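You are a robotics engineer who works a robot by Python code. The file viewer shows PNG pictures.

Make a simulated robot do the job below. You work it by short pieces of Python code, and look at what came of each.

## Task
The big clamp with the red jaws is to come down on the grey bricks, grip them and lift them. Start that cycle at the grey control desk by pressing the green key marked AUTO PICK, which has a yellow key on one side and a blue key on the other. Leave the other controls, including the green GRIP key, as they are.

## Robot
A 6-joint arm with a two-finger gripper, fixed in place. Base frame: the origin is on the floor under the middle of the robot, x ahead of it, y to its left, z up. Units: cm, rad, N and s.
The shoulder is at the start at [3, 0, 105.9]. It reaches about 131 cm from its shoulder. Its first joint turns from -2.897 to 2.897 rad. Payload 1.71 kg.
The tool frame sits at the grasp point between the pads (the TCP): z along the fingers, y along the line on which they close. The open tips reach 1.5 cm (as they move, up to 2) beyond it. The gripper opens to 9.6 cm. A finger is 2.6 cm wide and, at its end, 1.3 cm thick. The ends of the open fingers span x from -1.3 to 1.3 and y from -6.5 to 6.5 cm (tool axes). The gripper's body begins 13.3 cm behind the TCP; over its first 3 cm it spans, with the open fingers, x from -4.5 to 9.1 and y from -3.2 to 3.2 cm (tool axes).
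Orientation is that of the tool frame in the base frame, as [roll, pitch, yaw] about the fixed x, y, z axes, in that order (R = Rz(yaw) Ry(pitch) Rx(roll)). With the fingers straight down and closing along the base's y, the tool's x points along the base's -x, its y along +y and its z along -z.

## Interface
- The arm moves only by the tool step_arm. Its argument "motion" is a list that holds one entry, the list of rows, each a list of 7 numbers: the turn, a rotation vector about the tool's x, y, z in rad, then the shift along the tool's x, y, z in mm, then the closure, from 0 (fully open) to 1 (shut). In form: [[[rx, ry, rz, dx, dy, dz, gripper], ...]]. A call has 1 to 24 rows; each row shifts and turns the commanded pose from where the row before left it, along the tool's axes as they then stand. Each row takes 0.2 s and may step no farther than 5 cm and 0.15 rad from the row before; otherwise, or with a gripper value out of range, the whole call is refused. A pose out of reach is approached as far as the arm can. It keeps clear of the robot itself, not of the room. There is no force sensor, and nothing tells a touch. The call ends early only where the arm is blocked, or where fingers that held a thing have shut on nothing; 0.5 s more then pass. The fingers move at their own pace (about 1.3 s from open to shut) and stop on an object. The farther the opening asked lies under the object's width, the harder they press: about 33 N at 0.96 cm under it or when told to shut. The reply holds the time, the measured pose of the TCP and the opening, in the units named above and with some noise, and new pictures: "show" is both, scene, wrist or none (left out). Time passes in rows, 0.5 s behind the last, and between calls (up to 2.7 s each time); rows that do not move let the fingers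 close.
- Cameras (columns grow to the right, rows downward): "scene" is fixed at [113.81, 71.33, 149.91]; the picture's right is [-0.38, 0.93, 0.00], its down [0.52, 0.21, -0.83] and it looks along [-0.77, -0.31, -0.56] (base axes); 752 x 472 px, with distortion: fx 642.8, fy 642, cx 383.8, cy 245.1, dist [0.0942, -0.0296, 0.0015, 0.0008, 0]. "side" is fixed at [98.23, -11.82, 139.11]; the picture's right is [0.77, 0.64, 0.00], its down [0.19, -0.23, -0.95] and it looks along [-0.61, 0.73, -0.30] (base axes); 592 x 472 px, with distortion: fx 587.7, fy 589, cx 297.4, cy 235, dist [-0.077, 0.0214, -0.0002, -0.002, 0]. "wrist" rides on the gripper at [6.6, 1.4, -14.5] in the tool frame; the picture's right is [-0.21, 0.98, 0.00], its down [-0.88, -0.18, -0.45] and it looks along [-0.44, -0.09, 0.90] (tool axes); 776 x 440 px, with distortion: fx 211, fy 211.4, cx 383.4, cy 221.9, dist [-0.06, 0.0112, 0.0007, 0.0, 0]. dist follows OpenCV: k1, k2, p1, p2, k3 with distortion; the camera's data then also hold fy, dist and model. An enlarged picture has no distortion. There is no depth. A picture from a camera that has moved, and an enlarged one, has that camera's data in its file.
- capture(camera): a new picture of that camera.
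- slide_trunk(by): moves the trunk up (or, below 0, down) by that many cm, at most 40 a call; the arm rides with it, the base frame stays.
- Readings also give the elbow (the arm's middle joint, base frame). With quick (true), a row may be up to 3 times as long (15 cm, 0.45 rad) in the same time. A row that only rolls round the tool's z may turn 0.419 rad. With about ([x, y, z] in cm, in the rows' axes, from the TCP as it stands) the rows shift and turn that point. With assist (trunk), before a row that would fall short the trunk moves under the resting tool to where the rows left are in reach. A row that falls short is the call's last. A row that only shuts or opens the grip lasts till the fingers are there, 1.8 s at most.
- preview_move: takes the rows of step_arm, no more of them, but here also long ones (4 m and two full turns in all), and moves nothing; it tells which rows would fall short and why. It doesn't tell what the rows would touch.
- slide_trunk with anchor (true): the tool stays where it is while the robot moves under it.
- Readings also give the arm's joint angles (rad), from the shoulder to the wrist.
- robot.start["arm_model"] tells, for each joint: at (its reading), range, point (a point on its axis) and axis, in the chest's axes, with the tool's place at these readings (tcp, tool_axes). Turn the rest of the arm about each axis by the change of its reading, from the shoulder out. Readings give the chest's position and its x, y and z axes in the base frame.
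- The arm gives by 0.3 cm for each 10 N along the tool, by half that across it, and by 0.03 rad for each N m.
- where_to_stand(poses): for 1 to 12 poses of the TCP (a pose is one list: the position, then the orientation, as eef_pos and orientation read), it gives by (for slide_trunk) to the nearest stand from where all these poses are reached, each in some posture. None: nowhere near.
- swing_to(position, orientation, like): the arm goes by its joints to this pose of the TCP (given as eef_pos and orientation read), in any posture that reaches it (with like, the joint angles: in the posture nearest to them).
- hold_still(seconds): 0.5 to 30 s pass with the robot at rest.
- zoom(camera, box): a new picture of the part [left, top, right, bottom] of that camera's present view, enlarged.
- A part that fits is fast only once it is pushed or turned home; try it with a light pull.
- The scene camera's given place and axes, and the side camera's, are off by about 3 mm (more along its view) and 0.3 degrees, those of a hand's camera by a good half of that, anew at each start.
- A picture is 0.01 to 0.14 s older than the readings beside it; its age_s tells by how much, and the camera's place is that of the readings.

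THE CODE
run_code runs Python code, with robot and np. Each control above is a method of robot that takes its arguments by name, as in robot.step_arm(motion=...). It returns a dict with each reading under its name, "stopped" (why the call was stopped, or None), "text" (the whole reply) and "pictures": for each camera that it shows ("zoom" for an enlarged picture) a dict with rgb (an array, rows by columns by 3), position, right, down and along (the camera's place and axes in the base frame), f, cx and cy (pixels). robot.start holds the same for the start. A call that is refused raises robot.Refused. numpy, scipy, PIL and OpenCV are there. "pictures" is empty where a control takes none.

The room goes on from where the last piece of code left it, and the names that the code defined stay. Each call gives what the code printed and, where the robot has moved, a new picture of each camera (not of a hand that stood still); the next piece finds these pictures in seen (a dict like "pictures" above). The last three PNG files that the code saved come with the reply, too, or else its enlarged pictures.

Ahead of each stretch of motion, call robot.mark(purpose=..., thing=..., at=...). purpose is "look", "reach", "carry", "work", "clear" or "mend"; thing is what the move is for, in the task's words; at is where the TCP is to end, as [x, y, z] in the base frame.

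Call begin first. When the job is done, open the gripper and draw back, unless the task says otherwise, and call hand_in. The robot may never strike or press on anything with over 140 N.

Request:
begin()

```text
The code runs in /workdir/runs/start0.
clock: 0.0
eef_pos: [49.68, 21.3, 118.72]
orientation: [-3.141, -0.002, 3.141]
opening: 9.61
joint angles: [-0.445, -0.11, 0.0, 1.808, -0.005, 1.557, 0.445]
elbow: [-2.0, -2.49, 155.47]
trunk travel left (down, up): [-22.6, 16.4]
chest position: [1.69, 0.04, 105.82]
chest axes: [[0.9999, 0.0, -0.0156], [0.0, 1.0, 0.0], [0.0156, 0.0, 0.9999]]
at 0 s; pictures: scene, wrist, side
```

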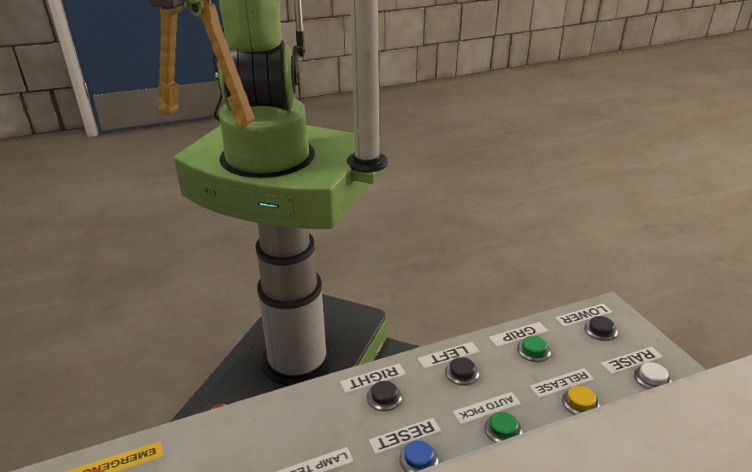

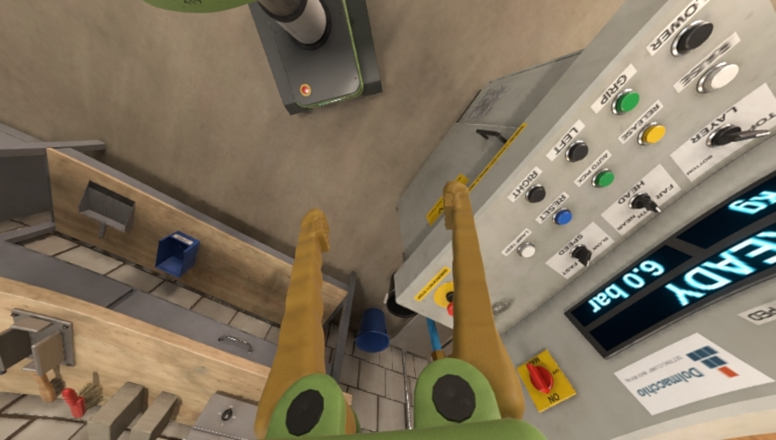

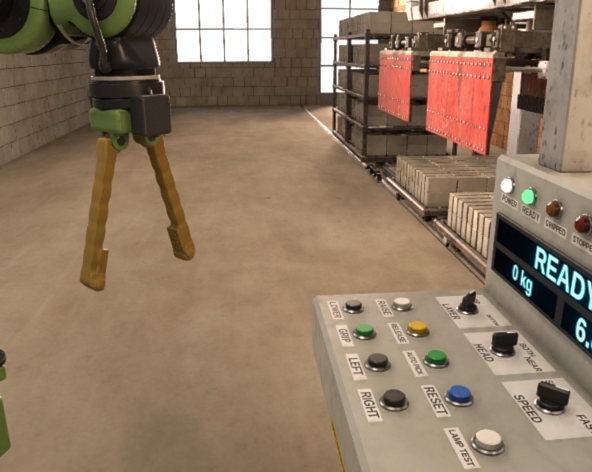

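```python
import numpy as np, cv2
from PIL import Image
s=robot.start
print({k:v for k,v in s.items() if k not in('pictures',)})
for c,p in s['pictures'].items():
    print(c,{k:v for k,v in p.items() if k!='rgb'})
z1=robot.zoom(camera='scene',box=[350,280,700,472])
z2=robot.zoom(camera='side',box=[310,270,570,472])
z3=robot.zoom(camera='wrist',box=[490,10,776,290])
for z in (z1,z2,z3):
    print(z['text']); print({k:(v if k!='rgb' else v.shape) for k,v in z['pictures']['zoom'].items()})
```

```text
{'stopped': None, 'text': 'clock: 0.0\neef_pos: [49.68, 21.3, 118.72]\norientation: [-3.141, -0.002, 3.141]\nopening: 9.61\njoint angles: [-0.445, -0.11, 0.0, 1.808, -0.005, 1.557, 0.445]\nelbow: [-2.0, -2.49, 155.47]\ntrunk travel left (down, up): [-22.6, 16.4]\nchest position: [1.69, 0.04, 105.82]\nchest axes: [[0.9999, 0.0, -0.0156], [0.0, 1.0, 0.0], [0.0156, 0.0, 0.9999]]', 'clock': 0.0, 'eef_pos': [49.68, 21.3, 118.72], 'orientation': [-3.141, -0.002, 3.141], 'opening': 9.61, 'joint angles': [-0.445, -0.11, 0.0, 1.808, -0.005, 1.557, 0.445], 'elbow': [-2.0, -2.49, 155.47], 'trunk travel left (down, up)': [-22.6, 16.4], 'chest position': [1.69, 0.04, 105.82], 'chest axes': [[0.9999, 0.0, -0.0156], [0.0, 1.0, 0.0], [0.0156, 0.0, 0.9999]], 'arm_model': {'at': [-0.44558, -0.10978, 0.0, 1.80868, -0.00559, 1.55736, 0.44541], 'range': [[-2.86234, 2.86234], [-0.90757, 1.46608], [0.0, 0.0], [0.48869, 2.9147], [-2.86234, 2.86234], [-2.00713, 2.00713], [-3.00197, 3.00197]], 'point': [[1.63, 0.0, -17.74], [1.35, 0.0, 0.06], [-0.36, -0.71, 14.92], [-4.36, -2.36, 49.6], [36.22, 16.94, 39.37], [45.24, 21.24, 39.51], [45.44, 21.25, 33.02]], 'axis': [[0.0156, 0.0, -0.9999], [0.0, 0.0, 0.0], [0.0, 0.0, 0.0], [0.0, 0.0, 0.0], [0.9023, 0.4309, 0.0141], [-0.4308, 0.9024, -0.0123], [0.0301,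 0.0008, -0.9996]], 'slides': [False, False, False, False, False, False, False], 'tcp': [46.0, 21.26, 14.33], 'tool_axes': [[-0.9996, -0.0001, -0.0301], [-0.0001, 1.0, 0.0008], [0.0301, 0.0008, -0.9996]]}}
scene {'position': array([113.81,  71.33, 149.91]), 'right': array([-0.3781,  0.9257,  0.    ]), 'down': array([ 0.5155,  0.2106, -0.8306]), 'along': array([-0.769 , -0.3141, -0.5568]), 'f': 642.8, 'cx': 383.8, 'cy': 245.1, 'fy': 642.0, 'dist': array([ 0.0942, -0.0296,  0.0015,  0.0008,  0.    ]), 'model': 'radial', 'age_s': 0.093}
wrist {'position': array([ 43.28,  22.76, 133.27]), 'right': array([0.206 , 0.9786, 0.0015]), 'down': array([ 0.8772, -0.1853,  0.4431]), 'along': array([ 0.4338, -0.0899, -0.8965]), 'f': 211.0, 'cx': 383.4, 'cy': 221.9, 'fy': 211.4, 'dist': array([-0.06  ,  0.0112,  0.0007,  0.    ,  0.    ]), 'model': 'radial', 'age_s': 0.083}
side {'position': array([ 98.23, -11.82, 139.11]), 'right': array([0.7699, 0.6382, 0.    ]), 'down': array([ 0.1941, -0.2341, -0.9526]), 'along': array([-0.608 ,  0.7334, -0.3041]), 'f': 587.7, 'cx': 297.4, 'cy': 235.0, 'fy': 589.0, 'dist': array([-0.077 ,  0.0214, -0.0002, -0.002 ,  0.    ]), 'model': 'radial', 'age_s': 0.089}
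2.19 times; it has an f, cx and cy of its own
{'position': array([113.81,  71.33, 149.91]), 'right': array([-0.3781,  0.9257,  0.    ]), 'down': array([ 0.5155,  0.2106, -0.8306]), 'along': array([-0.769 , -0.3141, -0.5568]), 'f': 1408.2, 'cx': 73.9, 'cy': -47.3, 'age_s': 0.093, 'rgb': (472, 752, 3)}
2.20 times; it has an f, cx and cy of its own
{'position': array([ 98.23, -11.82, 139.11]), 'right': array([0.7699, 0.6382, 0.    ]), 'down': array([ 0.1941, -0.2341, -0.9526]), 'along': array([-0.608 ,  0.7334, -0.3041]), 'f': 1294.2, 'cx': -27.8, 'cy': -68.8, 'age_s': 0.089, 'rgb': (476, 592, 3)}
1.46 times; it has an f, cx and cy of its own
{'position': array([ 43.28,  22.76, 133.27]), 'right': array([0.206 , 0.9786, 0.0015]), 'down': array([ 0.8772, -0.1853,  0.4431]), 'along': array([ 0.4338, -0.0899, -0.8965]), 'f': 307.5, 'cx': 156.4, 'cy': 336.3, 'age_s': 0.083, 'rgb': (443, 776, 3)}
at 0 s; pictures: 002_zoom.png, 003_zoom.png, 004_zoom.png
```

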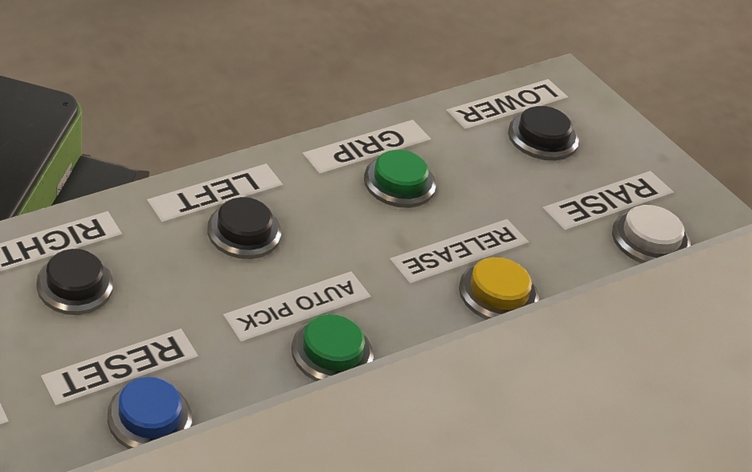

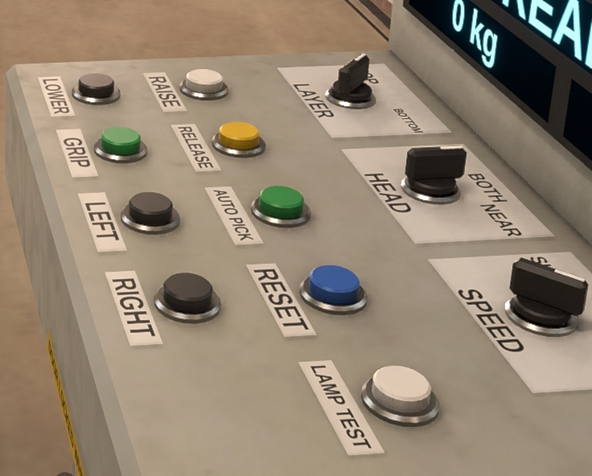

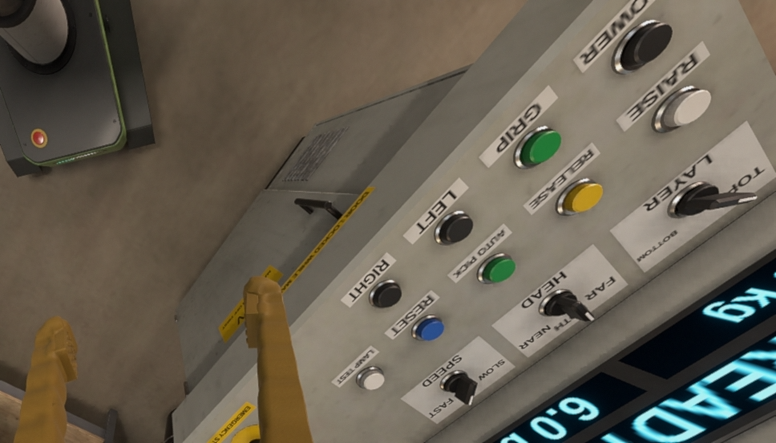

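```python
Z=[z['pictures']['zoom'] for z in (z1,z2,z3)]
def ray(p,u,v):
    if 'dist' in p:
        K=np.array([[p['f'],0,p['cx']],[0,p.get('fy',p['f']),p['cy']],[0,0,1]])
        x,y=cv2.undistortPoints(np.array([[[u,v]]],float),K,np.array(p['dist'],float))[0,0]
    else:
        x,y=(u-p['cx'])/p['f'],(v-p['cy'])/p['f']
    d=x*np.array(p['right'])+y*np.array(p['down'])+np.array(p['along'])
    return np.array(p['position']),d/np.linalg.norm(d)
def tri(rs):
    A=np.zeros((3,3));b=np.zeros(3)
    for o,d in rs:
        M=np.eye(3)-np.outer(d,d);A+=M;b+=M@o
    x=np.linalg.solve(A,b)
    return x,[round(float(np.linalg.norm(np.cross(x-o,d))),2) for o,d in rs]
def proj(p,X):
    d=np.array(X)-p['position']; c=np.array([d@p['right'],d@p['down'],d@p['along']])
    if 'dist' in p:
        K=np.array([[p['f'],0,p['cx']],[0,p.get('fy',p['f']),p['cy']],[0,0,1]])
        return cv2.projectPoints(c[None],np.zeros(3),np.zeros(3),K,np.array(p['dist'],float))[0][0,0]
    return np.array([p['cx']+p['f']*c[0]/c[2],p['cy']+p['f']*c[1]/c[2]])
pts={'lower':[(546,122),(96,80),(654,41)],
'grip':[(402,168),(121,137),(544,146)],
'left':[(245,216),(151,204),(457,228)],
'right':[(74,270),(188,286),(389,294)],
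'raise':[(655,225),(205,76),(693,105)],
'release':[(502,278),(239,131),(587,196)],
'auto':[(334,338),(281,197),(501,268)],
'reset':[(150,403),(335,278),(431,329)]}
P={}
for k,v in pts.items():
    rs=[ray(Z[i],*v[i]) for i in range(3)]
    P[k],e=tri(rs); print(k,P[k].round(2),e, tri(rs[:2])[0].round(2))
A=np.array(list(P.values()));c=A.mean(0);u,sv,vt=np.linalg.svd(A-c);n=vt[2]*np.sign(vt[2][2]);print(n,sv,vt)
za=robot.zoom(camera='scene',box=[445,385,565,465])
zb=robot.zoom(camera='side',box=[386,318,486,398])
zc=robot.zoom(camera='wrist',box=[538,141,668,215])
```

```text
lower [41.24 73.39 93.08] [0.32, 0.14, 0.3] [41.59 73.2  93.19]
grip [48.69 65.99 92.94] [0.27, 0.13, 0.25] [48.99 65.82 93.08]
left [56.06 58.52 92.91] [0.26, 0.22, 0.25] [56.4  58.39 93.14]
right [63.43 51.18 92.91] [0.42, 0.25, 0.37] [63.83 50.99 93.22]
raise [47.92 80.19 92.98] [0.34, 0.19, 0.31] [48.33 79.94 93.17]
release [55.32 72.74 92.95] [0.29, 0.14, 0.26] [55.62 72.55 93.11]
auto [62.69 65.33 92.84] [0.34, 0.22, 0.29] [63.03 65.13 93.09]
reset [70.21 57.9  92.9 ] [0.34, 0.26, 0.29] [70.51 57.75 93.19]
[ 6.15878621e-03 -1.15491962e-05  9.99981034e-01] [33.16050643 13.45395661  0.10766605] [[ 7.05560225e-01 -7.08636589e-01 -4.35366133e-03]
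 [-7.08623199e-01 -7.05573657e-01  4.35619259e-03]
 [ 6.15878621e-03 -1.15491962e-05  9.99981034e-01]]
at 0 s; pictures: 005_zoom.png, 006_zoom.png, 007_zoom.png
```

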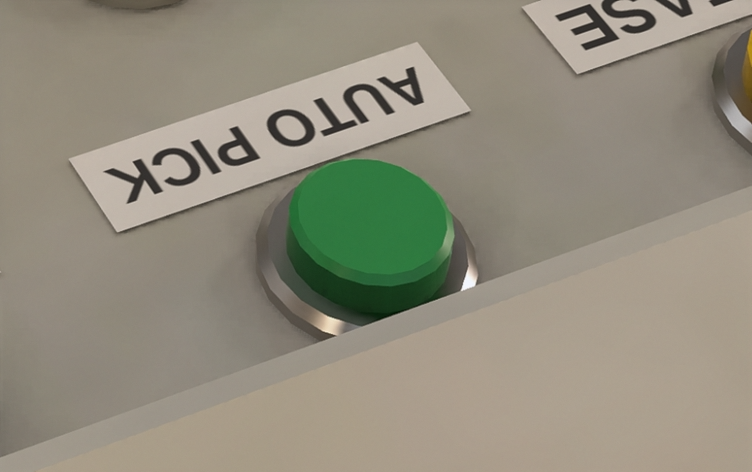

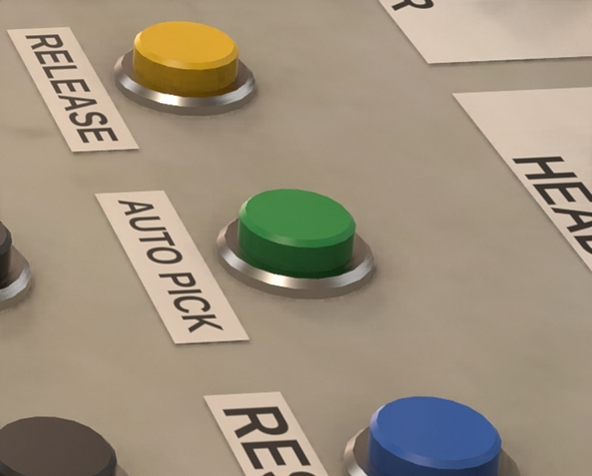

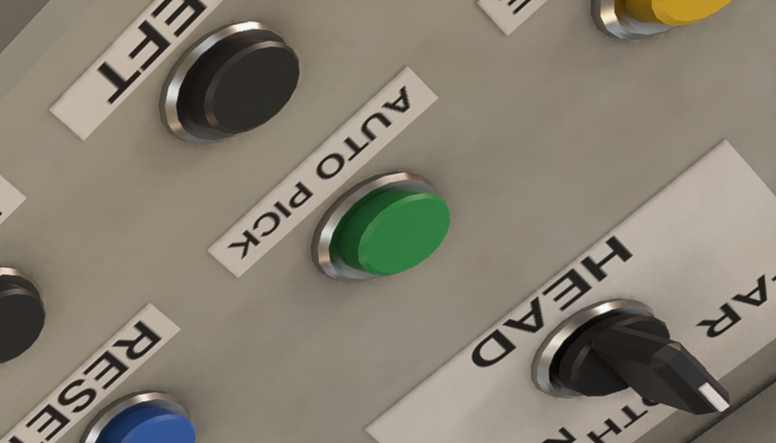

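```python
ZZ=[z['pictures']['zoom'] for z in (za,zb,zc)]
rs=[ray(ZZ[0],371,217),ray(ZZ[1],297,214),ray(ZZ[2],405,235)]
B,e=tri(rs);print(B,e)
for i,j in((0,1),(0,2),(1,2)):print(tri([rs[i],rs[j]]))
print('dia',166/ZZ[0]['f']*((B-ZZ[0]['position'])@ZZ[0]['along']))
S=s['pictures']
def onz(r,z):o,d=r;return o+d*(z-o[2])/d[2]
nb=np.array([.7086,.7056,0]);tb=np.array([.7056,-.7086,0])
for name,X in [('console foot',onz(ray(S['side'],486,288),91.3)),('desk corner',onz(ray(S['side'],315,296),91.3)),('desk corner',onz(ray(S['scene'],614,292),91.3)),
   ('head tip',tri([ray(Z[1],458,147),ray(Z[2],590,314)])[0])]:
    print(name,X.round(1),((X-B)@nb).round(1),((X-B)@tb).round(1))
X=onz(ray(S['side'],486,288),91.3)
o,d=ray(S['side'],499,156); t=((X-o)@tb)/(d@tb); Y=o+t*d; print('console top',Y,(Y-B)@nb)
print(robot.where_to_stand(poses=[[62.7,65.3,97,-3.141,0,3.141],[62.7,65.3,93,-3.141,0,-2.356]]))
z=robot.zoom(camera='side',box=[330,0,592,300])
z=robot.zoom(camera='side',box=[40,60,260,310])
```

```text
[62.85568019 65.27055733 93.14532871] [0.26, 0.1, 0.21]
(array([63.05310934, 65.12362052, 93.25880448]), [0.13, 0.13])
(array([62.82631039, 65.24959812, 93.06651897]), [0.23, 0.23])
(array([62.75706251, 65.54258202, 93.06977098]), [0.02, 0.02])
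dia 3.151104887527019
console foot [ 56.5 100.7  91.3] 20.5 -29.5
desk corner [31.2 74.6 91.3] -15.8 -28.9
desk corner [31.5 74.  91.3] -16.0 -28.3
head tip [70.9 77.2 94.8] 14.1 -2.8
console top [ 56.44681267 100.55988782 119.19772253] 20.358828069406375
{'stopped': None, 'text': 'by: 10.0', 'by': 10.0, 'pictures': {}}
at 0 s; pictures: scene, wrist, side, 009_zoom.png, 010_zoom.png
```

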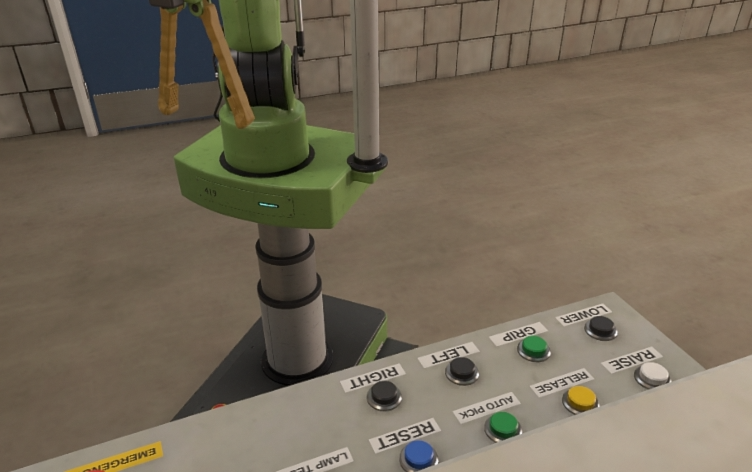

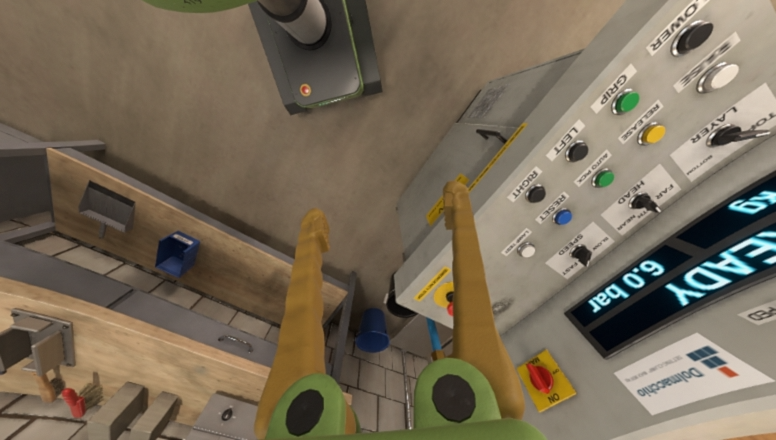

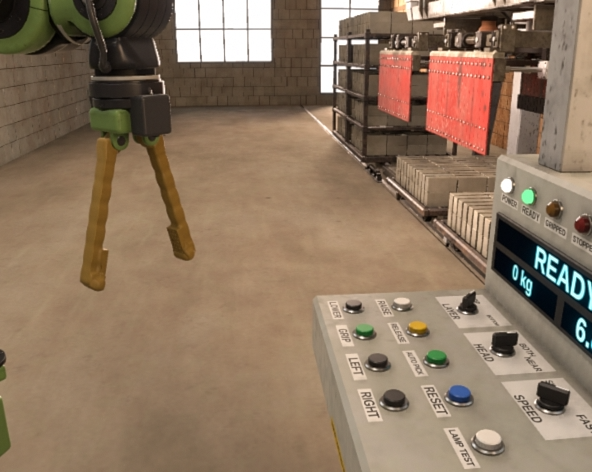

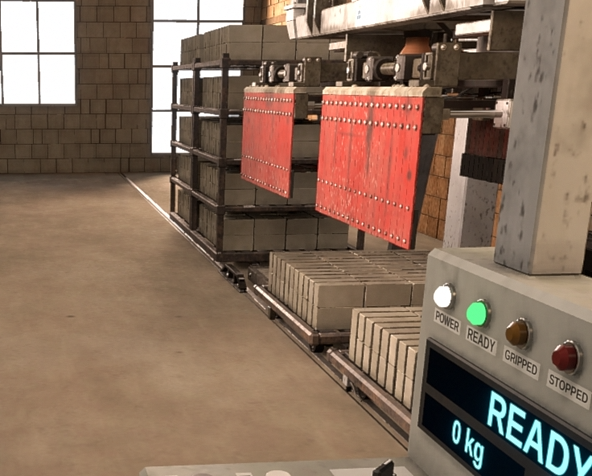

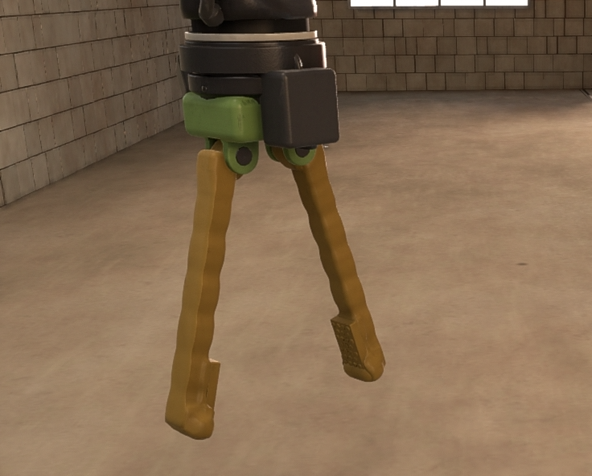

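```python
from scipy.spatial.transform import Rotation as Rot, Slerp
def RM(o):return Rot.from_euler('xyz',o)
def rows_for(p0,R0,poses):
    rows=[];p=np.array(p0,float);R=R0
    for q,Q,g in poses:
        rows.append([*(R.inv()*Q).as_rotvec(),*(10*R.inv().apply(np.array(q)-p)),g]);p=np.array(q);R=Q
    return [[float(x) for x in r] for r in rows]
p0=np.array(s['eef_pos']);R0=RM(s['orientation'])
for yaw in (np.pi,-2.356,-2.75):
    for zz in (99,94.5,93.5):
        print(yaw,zz,robot.where_to_stand(poses=[[62.8,65.3,zz,np.pi,0,yaw]])['text'])
    R1=RM([np.pi,0,yaw])
    print(robot.preview_move(motion=[rows_for(p0,R0,[([62.8,65.3,101],R1,1),([62.8,65.3,96],R1,1),([62.8,65.3,94],R1,1)])])['text'])
```

```text
3.141592653589793 99 by: 10.0
3.141592653589793 94.5 by: 10.0
3.141592653589793 93.5 by: 0.0
every row is in reach
-2.356 99 by: 10.0
-2.356 94.5 by: 10.0
-2.356 93.5 by: 0.0
every row is in reach
-2.75 99 by: 10.0
-2.75 94.5 by: 10.0
-2.75 93.5 by: 0.0
every row is in reach
at 0 s; pictures: scene, wrist, side
```

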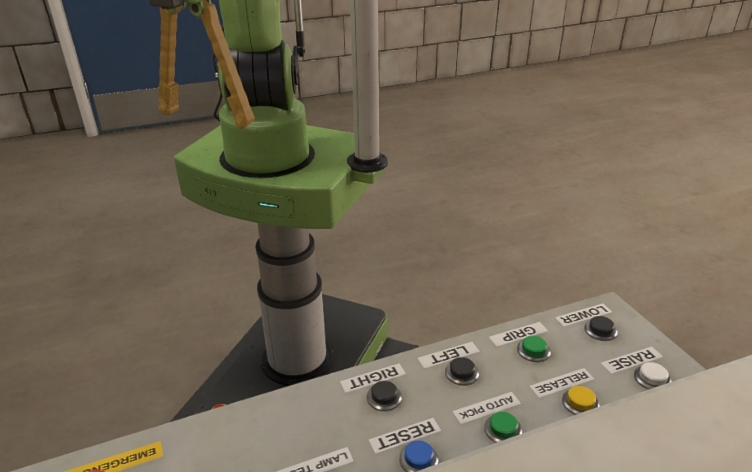

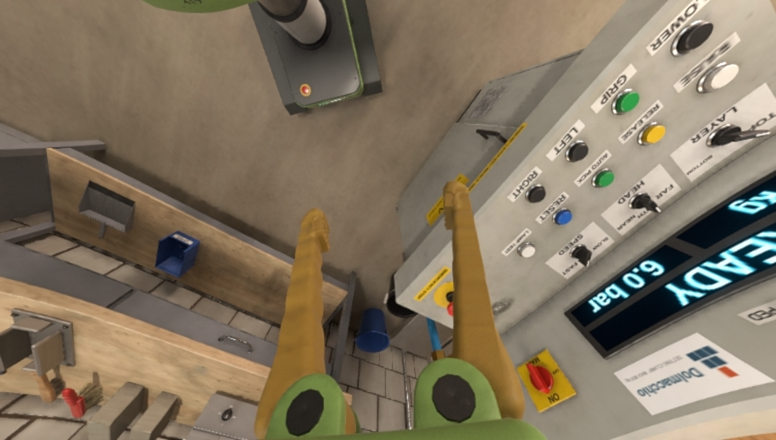

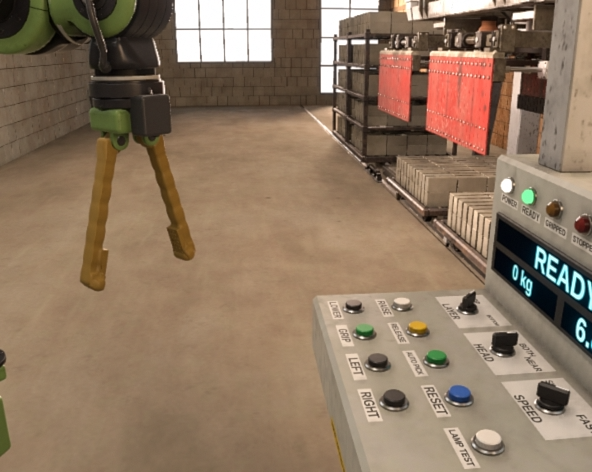

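```python
R1=RM([np.pi,0,np.pi])
tgt=np.array([62.8,65.35,98.5])
def bez(ctrl,N):
    ctrl=[np.array(c,float) for c in ctrl]
    t=np.linspace(0,1,400)[:,None]
    C=(1-t)**3*ctrl[0]+3*(1-t)**2*t*ctrl[1]+3*(1-t)*t**2*ctrl[2]+t**3*ctrl[3]
    L=np.r_[0,np.cumsum(np.linalg.norm(np.diff(C,axis=0),axis=1))]
    u=(np.arange(N)+.5)/N; w=np.minimum(1,np.minimum(u/0.2,(1-u)/0.35)); f=np.cumsum(w)/w.sum()
    return [np.array([np.interp(x*L[-1],L,C[:,k]) for k in range(3)]) for x in f],f
path,f=bez([p0,p0+[5,17,-2],tgt+[0,0,14],tgt],17)
sl=Slerp([0,1],Rot.concatenate([R0,R1]))
rows=rows_for(p0,R0,[(q,sl(min(1,x)),1.0) for q,x in zip(path,f)])
print([round(np.linalg.norm(r[3:6]),1) for r in rows])
pv=robot.preview_move(motion=[rows]);print(pv['text'])
if 'every row is in reach' in pv['text']:
    robot.mark(purpose='reach',thing='green AUTO PICK key',at=tgt.tolist())
    r=robot.step_arm(motion=[rows]);print(r['text'],r['stopped'])
    za=robot.zoom(camera='scene',box=[425,345,585,465])
    zb=robot.zoom(camera='side',box=[376,290,496,390])
    zc=robot.zoom(camera='wrist',box=[300,140,480,260])
```

```text
[np.float64(6.4), np.float64(19.2), np.float64(31.9), np.float64(43.4), np.float64(43.4), np.float64(43.4), np.float64(43.4), np.float64(43.4), np.float64(43.4), np.float64(43.4), np.float64(43.4), np.float64(40.1), np.float64(32.8), np.float64(25.5), np.float64(18.2), np.float64(10.9), np.float64(3.6)]
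every row is in reach
clock: 4.5
eef_pos: [62.84, 65.29, 98.7]
orientation: [3.135, -0.001, 3.141]
opening: 0.0
joint angles: [-0.845, 0.759, 0.0, 1.953, -0.009, 1.555, 0.845]
elbow: [25.69, 26.03, 142.28]
joints allow a turn about the tool's z of: [2.094, -3.84]
trunk travel left (down, up): [-22.6, 16.4]
chest position: [1.69, 0.04, 105.82]
chest axes: [[0.9999, 0.0, -0.0156], [0.0, 1.0, -0.0001], [0.0156, 0.0001, 0.9999]] None
at 4 s; pictures: scene, wrist, side, 027_zoom.png, 028_zoom.png, 029_zoom.png
```

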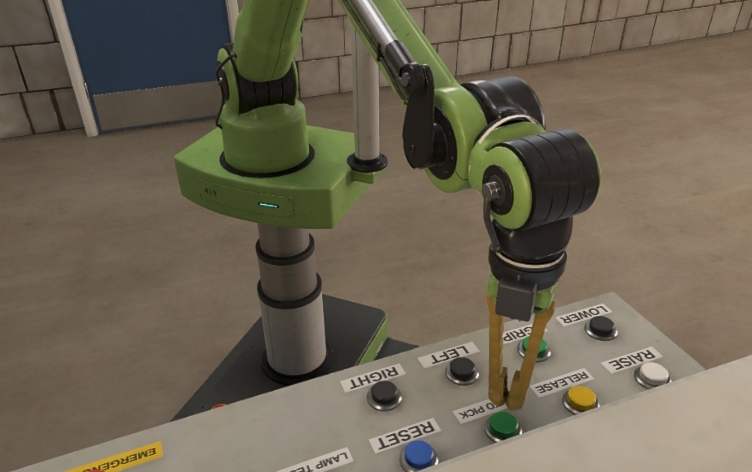

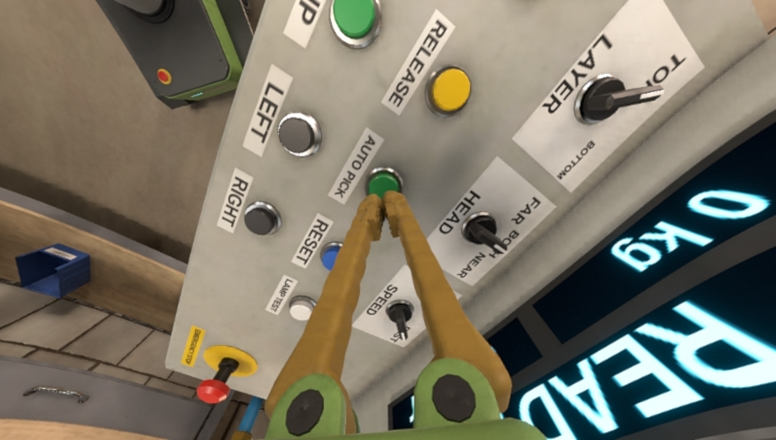

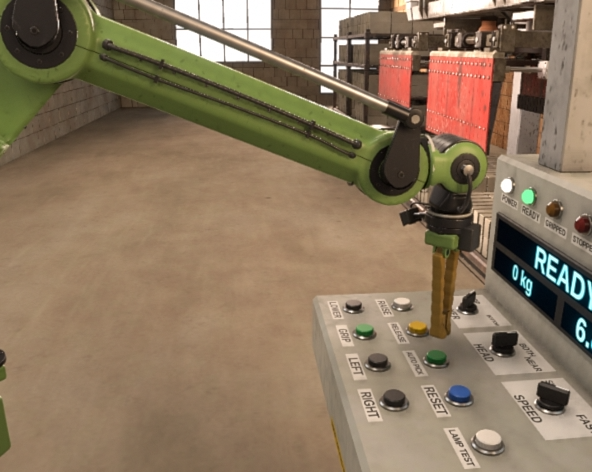

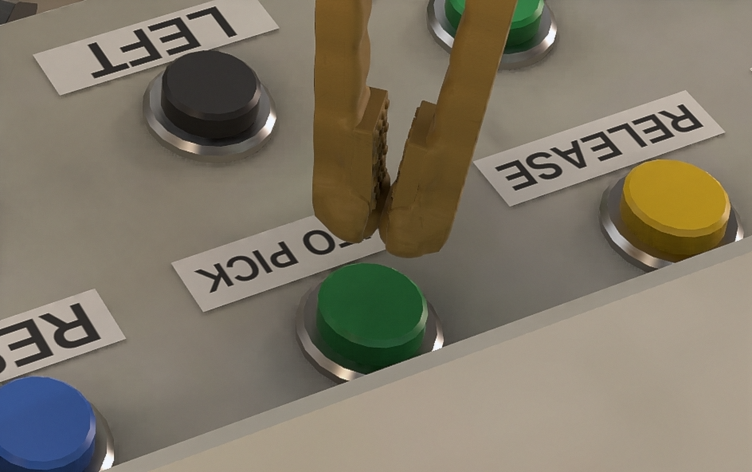

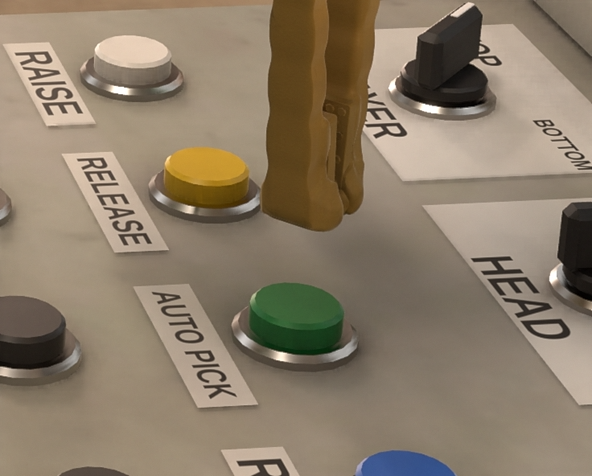

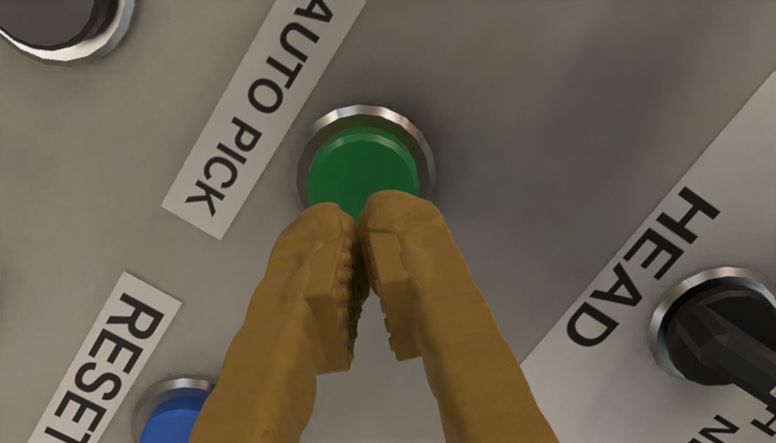

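```python
Z3=[z['pictures']['zoom'] for z in (za,zb,zc)]
print(Z3[2]['position'])
rs=[ray(Z3[0],372,304),ray(Z3[1],296,304),ray(Z3[2],363,183)]
print('key',tri(rs),tri(rs[:2]),tri([rs[0],rs[2]]),tri(rs[1:]),tri([rs[2],ray(ZZ[2],405,235)]))
print('tip',tri([ray(Z3[0],380,230),ray(Z3[1],312,215)]))
e=np.array(r['eef_pos'])
for p in Z3: print([proj(p,e-[0,0,h]).round() for h in (0,1.5,2,5.6)])
# bezel and panel heights
print('label corner',tri([ray(ZZ[0],117,233),ray(ZZ[1],249,340),ray(ZZ[2],238,278)]),tri([ray(ZZ[0],470,111),ray(ZZ[1],163,191),ray(ZZ[2],438,97)]))
for i,p in enumerate(Z3):
    im=p['rgb'].copy()
    for h,col in((2,(255,0,0)),(5.6,(0,255,255))):
        q=np.array([proj(p,e+[a,b,-h]) for a,b in((1.3,1.3),(1.3,-1.3),(-1.3,-1.3),(-1.3,1.3))]).round().astype(np.int32)
        cv2.polylines(im,[q],True,col,1)
    Image.fromarray(im).save(f'ov{i}.png')
```

```text
[ 56.26  66.61 113.25]
key (array([62.74776023, 65.32002062, 92.92307604]), [0.31, 0.23, 0.24]) (array([63.05127523, 65.12342228, 93.19705447]), [0.15, 0.15]) (array([62.65857281, 65.2302302 , 92.52296845]), [0.18, 0.18]) (array([62.62124747, 65.5030481 , 93.00432705]), [0.14, 0.14]) (array([62.58214325, 65.42257468, 93.13225108]), [0.12, 0.12])
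tip (array([63.39841469, 65.08294696, 96.60617429]), [0.19, 0.19])
[array([402., 158.]), array([396., 196.]), array([394., 209.]), array([381., 297.])]
[array([307., 155.]), array([304., 196.]), array([303., 210.]), array([295., 306.])]
[array([362., 282.]), array([361., 254.]), array([361., 246.]), array([361., 197.])]
label corner (array([63.94337161, 60.6925811 , 91.85354518]), [0.27, 0.05, 0.23]) (array([58.27344724, 66.33084617, 91.83580962]), [0.27, 0.06, 0.24])
at 4 s; pictures: ov0.png, ov1.png, ov2.png
```

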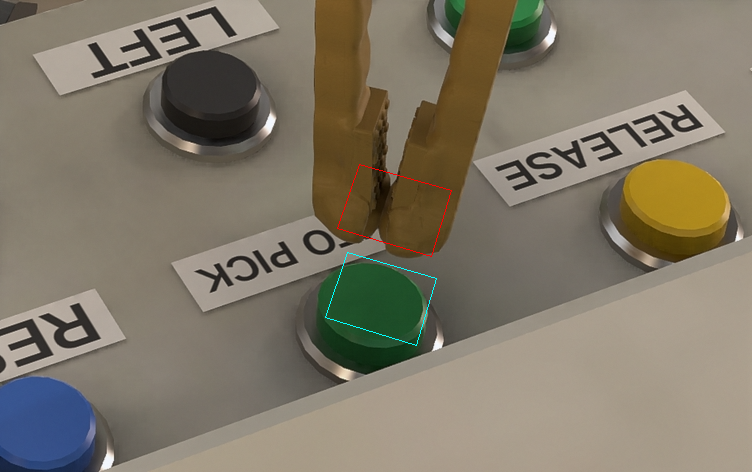

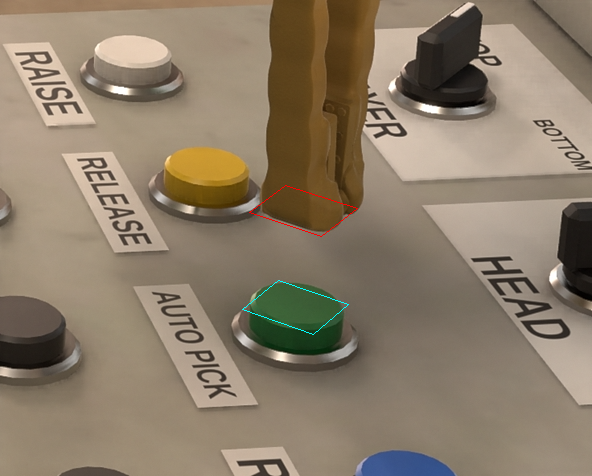

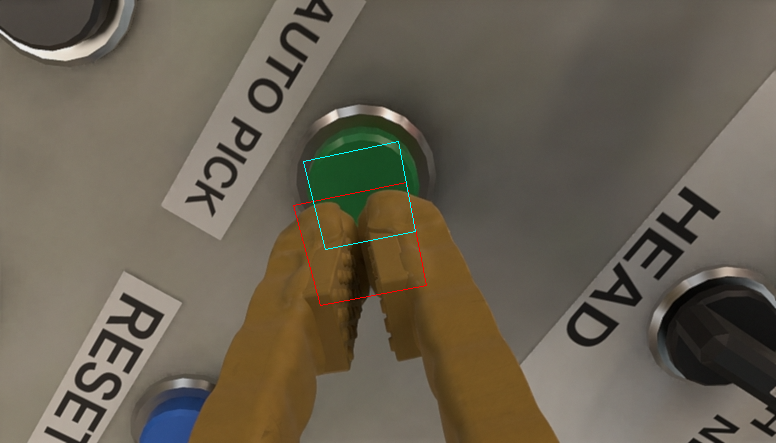

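```python
end=tgt+[-0.28,0.07,-4.3]
fr=[.14,.38,.60,.76,.87,.95,1.0]
poses=[(np.r_[tgt[:2]+(end-tgt)[:2]*min(1,x/.6),tgt[2]+(end-tgt)[2]*x],R1,1.0) for x in fr]
robot.mark(purpose='work',thing='green AUTO PICK key',at=end.tolist())
r=robot.step_arm(motion=[rows_for(tgt,R1,poses)]);print(r['text'],r['stopped'])
za=robot.zoom(camera='scene',box=[425,345,585,465])
zb=robot.zoom(camera='side',box=[376,290,496,390])
zc=robot.zoom(camera='side',box=[330,0,592,330])
```

```text
clock: 6.0
eef_pos: [62.53, 65.36, 94.78]
orientation: [3.135, 0.001, 3.141]
opening: 0.0
joint angles: [-0.848, 0.791, 0.0, 2.019, -0.01, 1.555, 0.848]
elbow: [26.74, 26.7, 140.95]
joints allow a turn about the tool's z of: [2.094, -3.84]
trunk travel left (down, up): [-22.6, 16.4]
chest position: [1.7, 0.02, 105.83]
chest axes: [[0.9999, 0.0, -0.0156], [0.0, 1.0, 0.0001], [0.0156, -0.0001, 0.9999]] None
at 8 s; pictures: scene, wrist, side, 032_zoom.png, 033_zoom.png, 034_zoom.png
```

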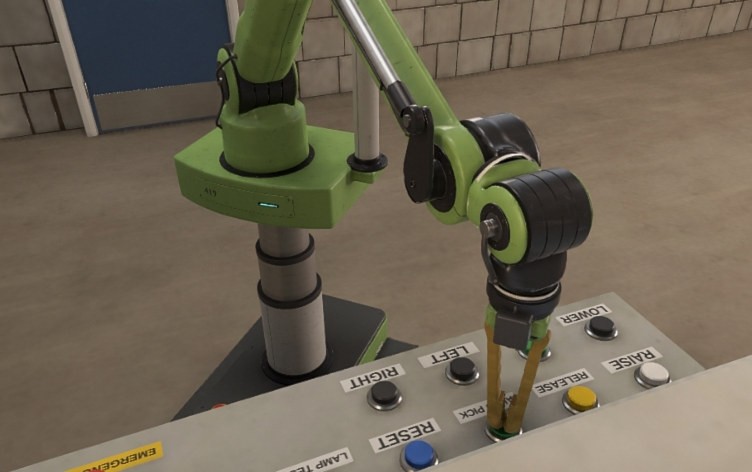

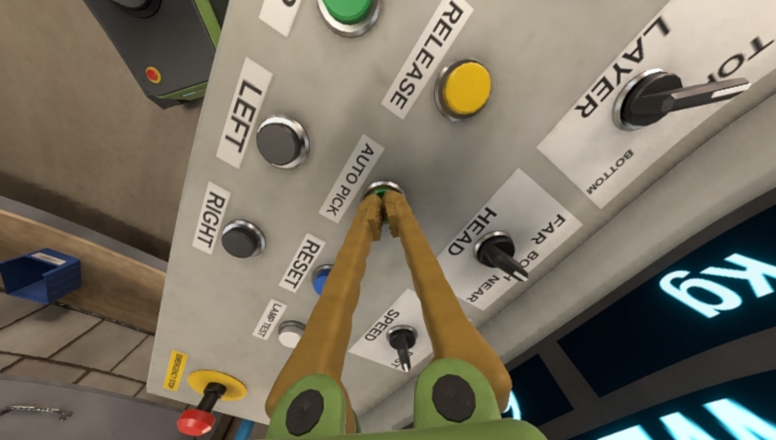

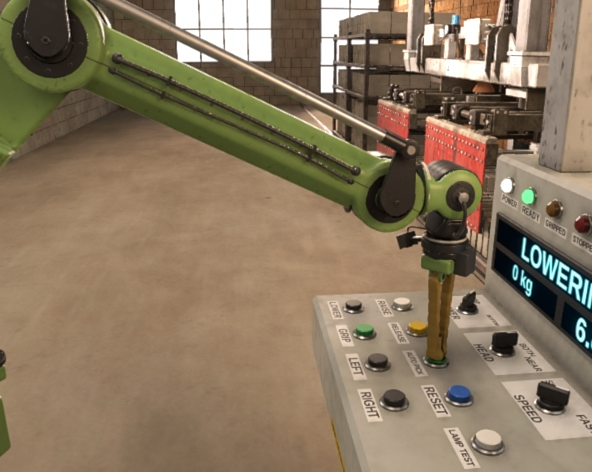

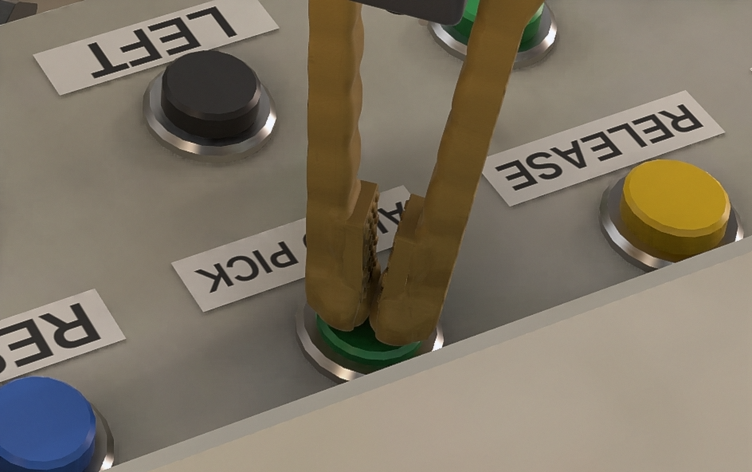

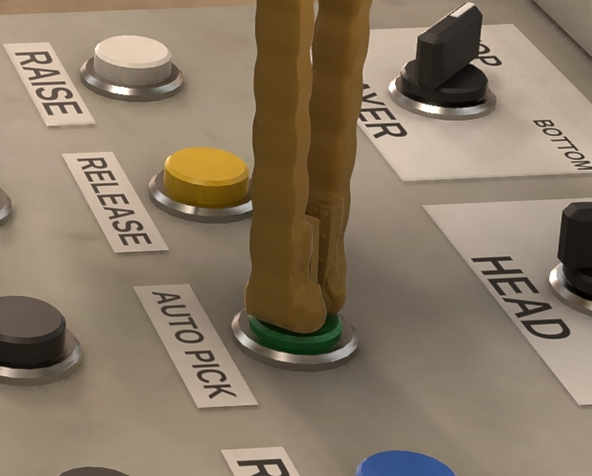

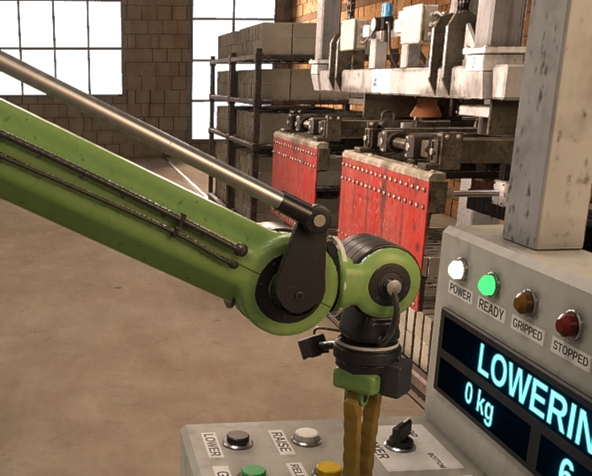

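```python
back=np.array([50.,48.,110.])
path,f=bez([end,end+[0,0,11],back+[6,8,-1.5],back],12)
rows=rows_for(end,R1,[(q,R1,1.0 if q[2]<102 else 0.0) for q in path])
print([round(np.linalg.norm(r[3:6]),1) for r in rows])
pv=robot.preview_move(motion=[rows]);print(pv['text'])
robot.mark(purpose='clear',thing='green AUTO PICK key',at=back.tolist())
r=robot.step_arm(motion=[rows]);print(r['text'],r['stopped'])
zc=robot.zoom(camera='side',box=[330,0,592,330])
```

```text
[np.float64(7.0), np.float64(21.0), np.float64(33.4), np.float64(33.5), np.float64(33.5), np.float64(33.5), np.float64(33.5), np.float64(33.6), np.float64(28.0), np.float64(20.0), np.float64(12.0), np.float64(4.0)]
every row is in reach
clock: 11.0
eef_pos: [49.97, 47.87, 110.16]
orientation: [3.141, 0.003, -3.139]
opening: 9.58
joint angles: [-0.82, 0.265, 0.0, 1.97, -0.012, 1.555, 0.819]
elbow: [12.24, 9.38, 154.3]
joints allow a turn about the tool's z of: [2.094, -3.665]
trunk travel left (down, up): [-22.6, 16.4]
chest position: [1.69, 0.03, 105.82]
chest axes: [[0.9999, 0.0, -0.0155], [0.0, 1.0, 0.0], [0.0155, 0.0, 0.9999]] None
at 11 s; pictures: scene, wrist, side, 038_zoom.png
```

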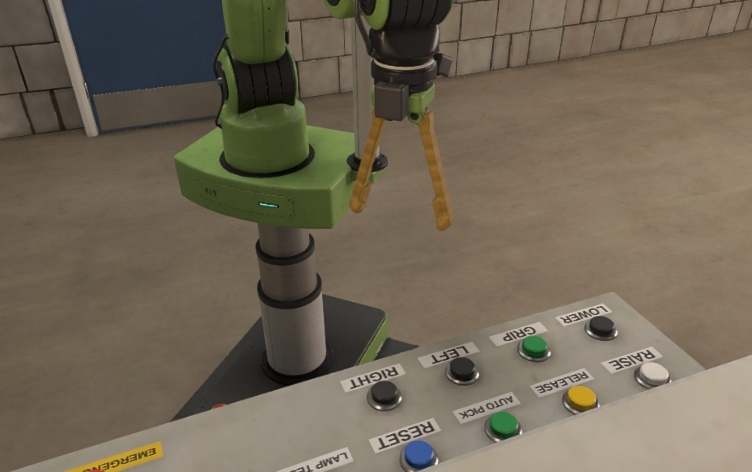

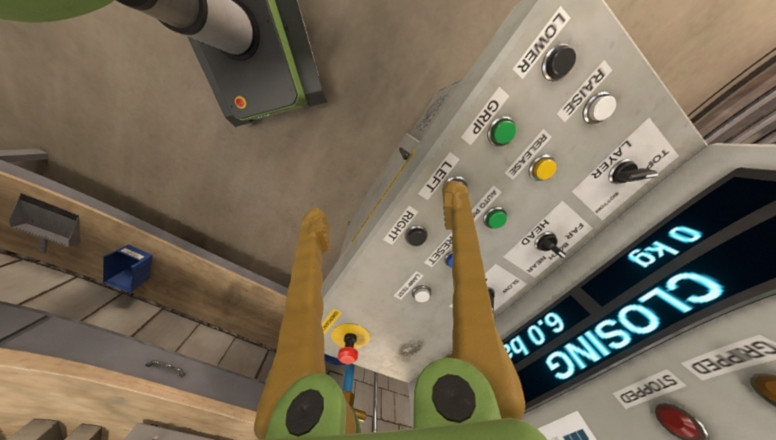

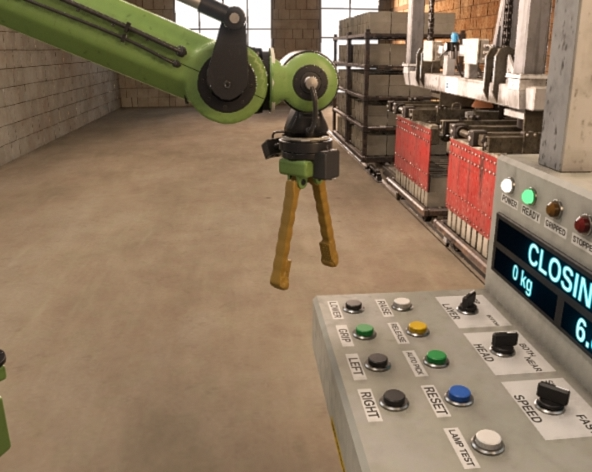

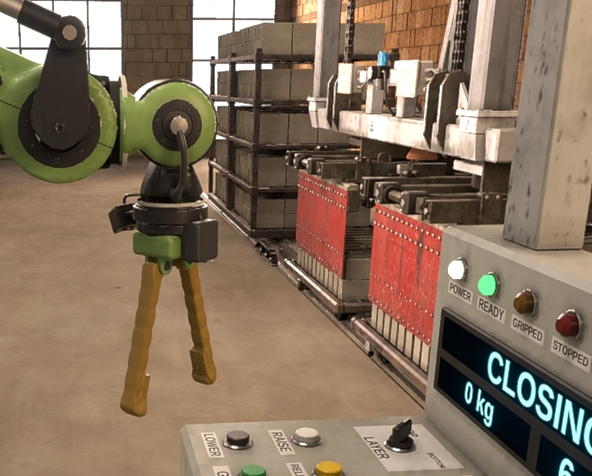

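```python
r=robot.hold_still(seconds=5);print(r['clock'])
zc=robot.zoom(camera='side',box=[330,0,592,330])
```

```text
16.1
at 16 s; pictures: scene, wrist, side, 041_zoom.png
```

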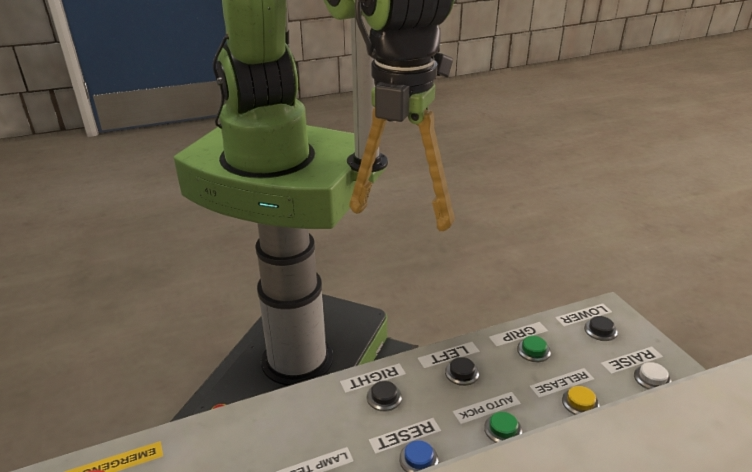

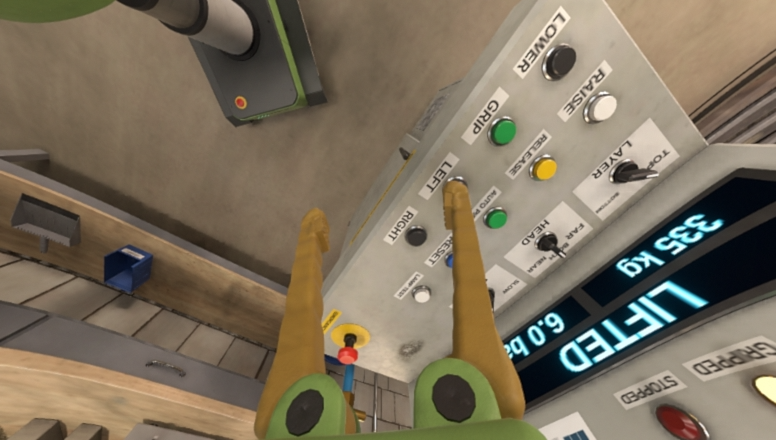

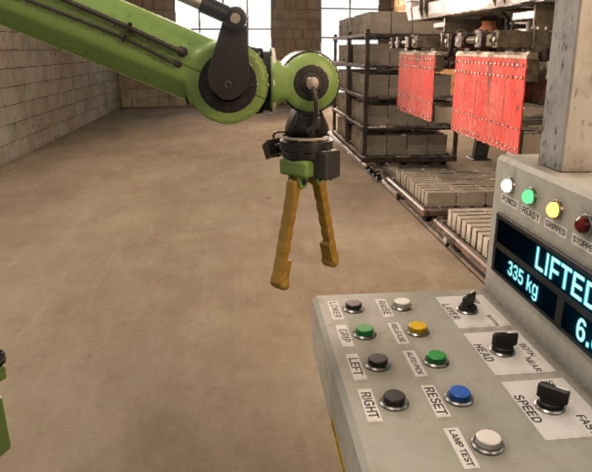

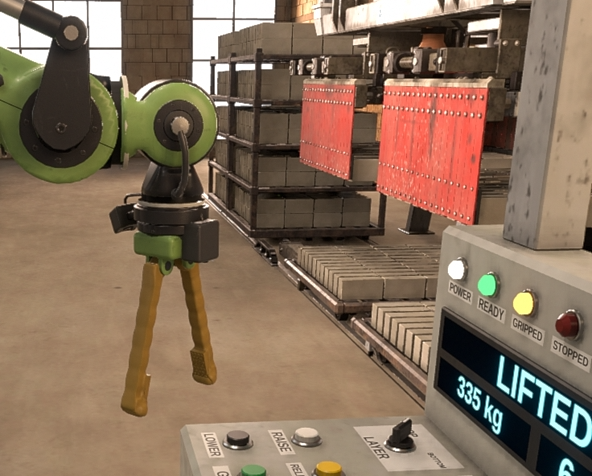

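Request:
hand_in()

```text
Handed in.
```

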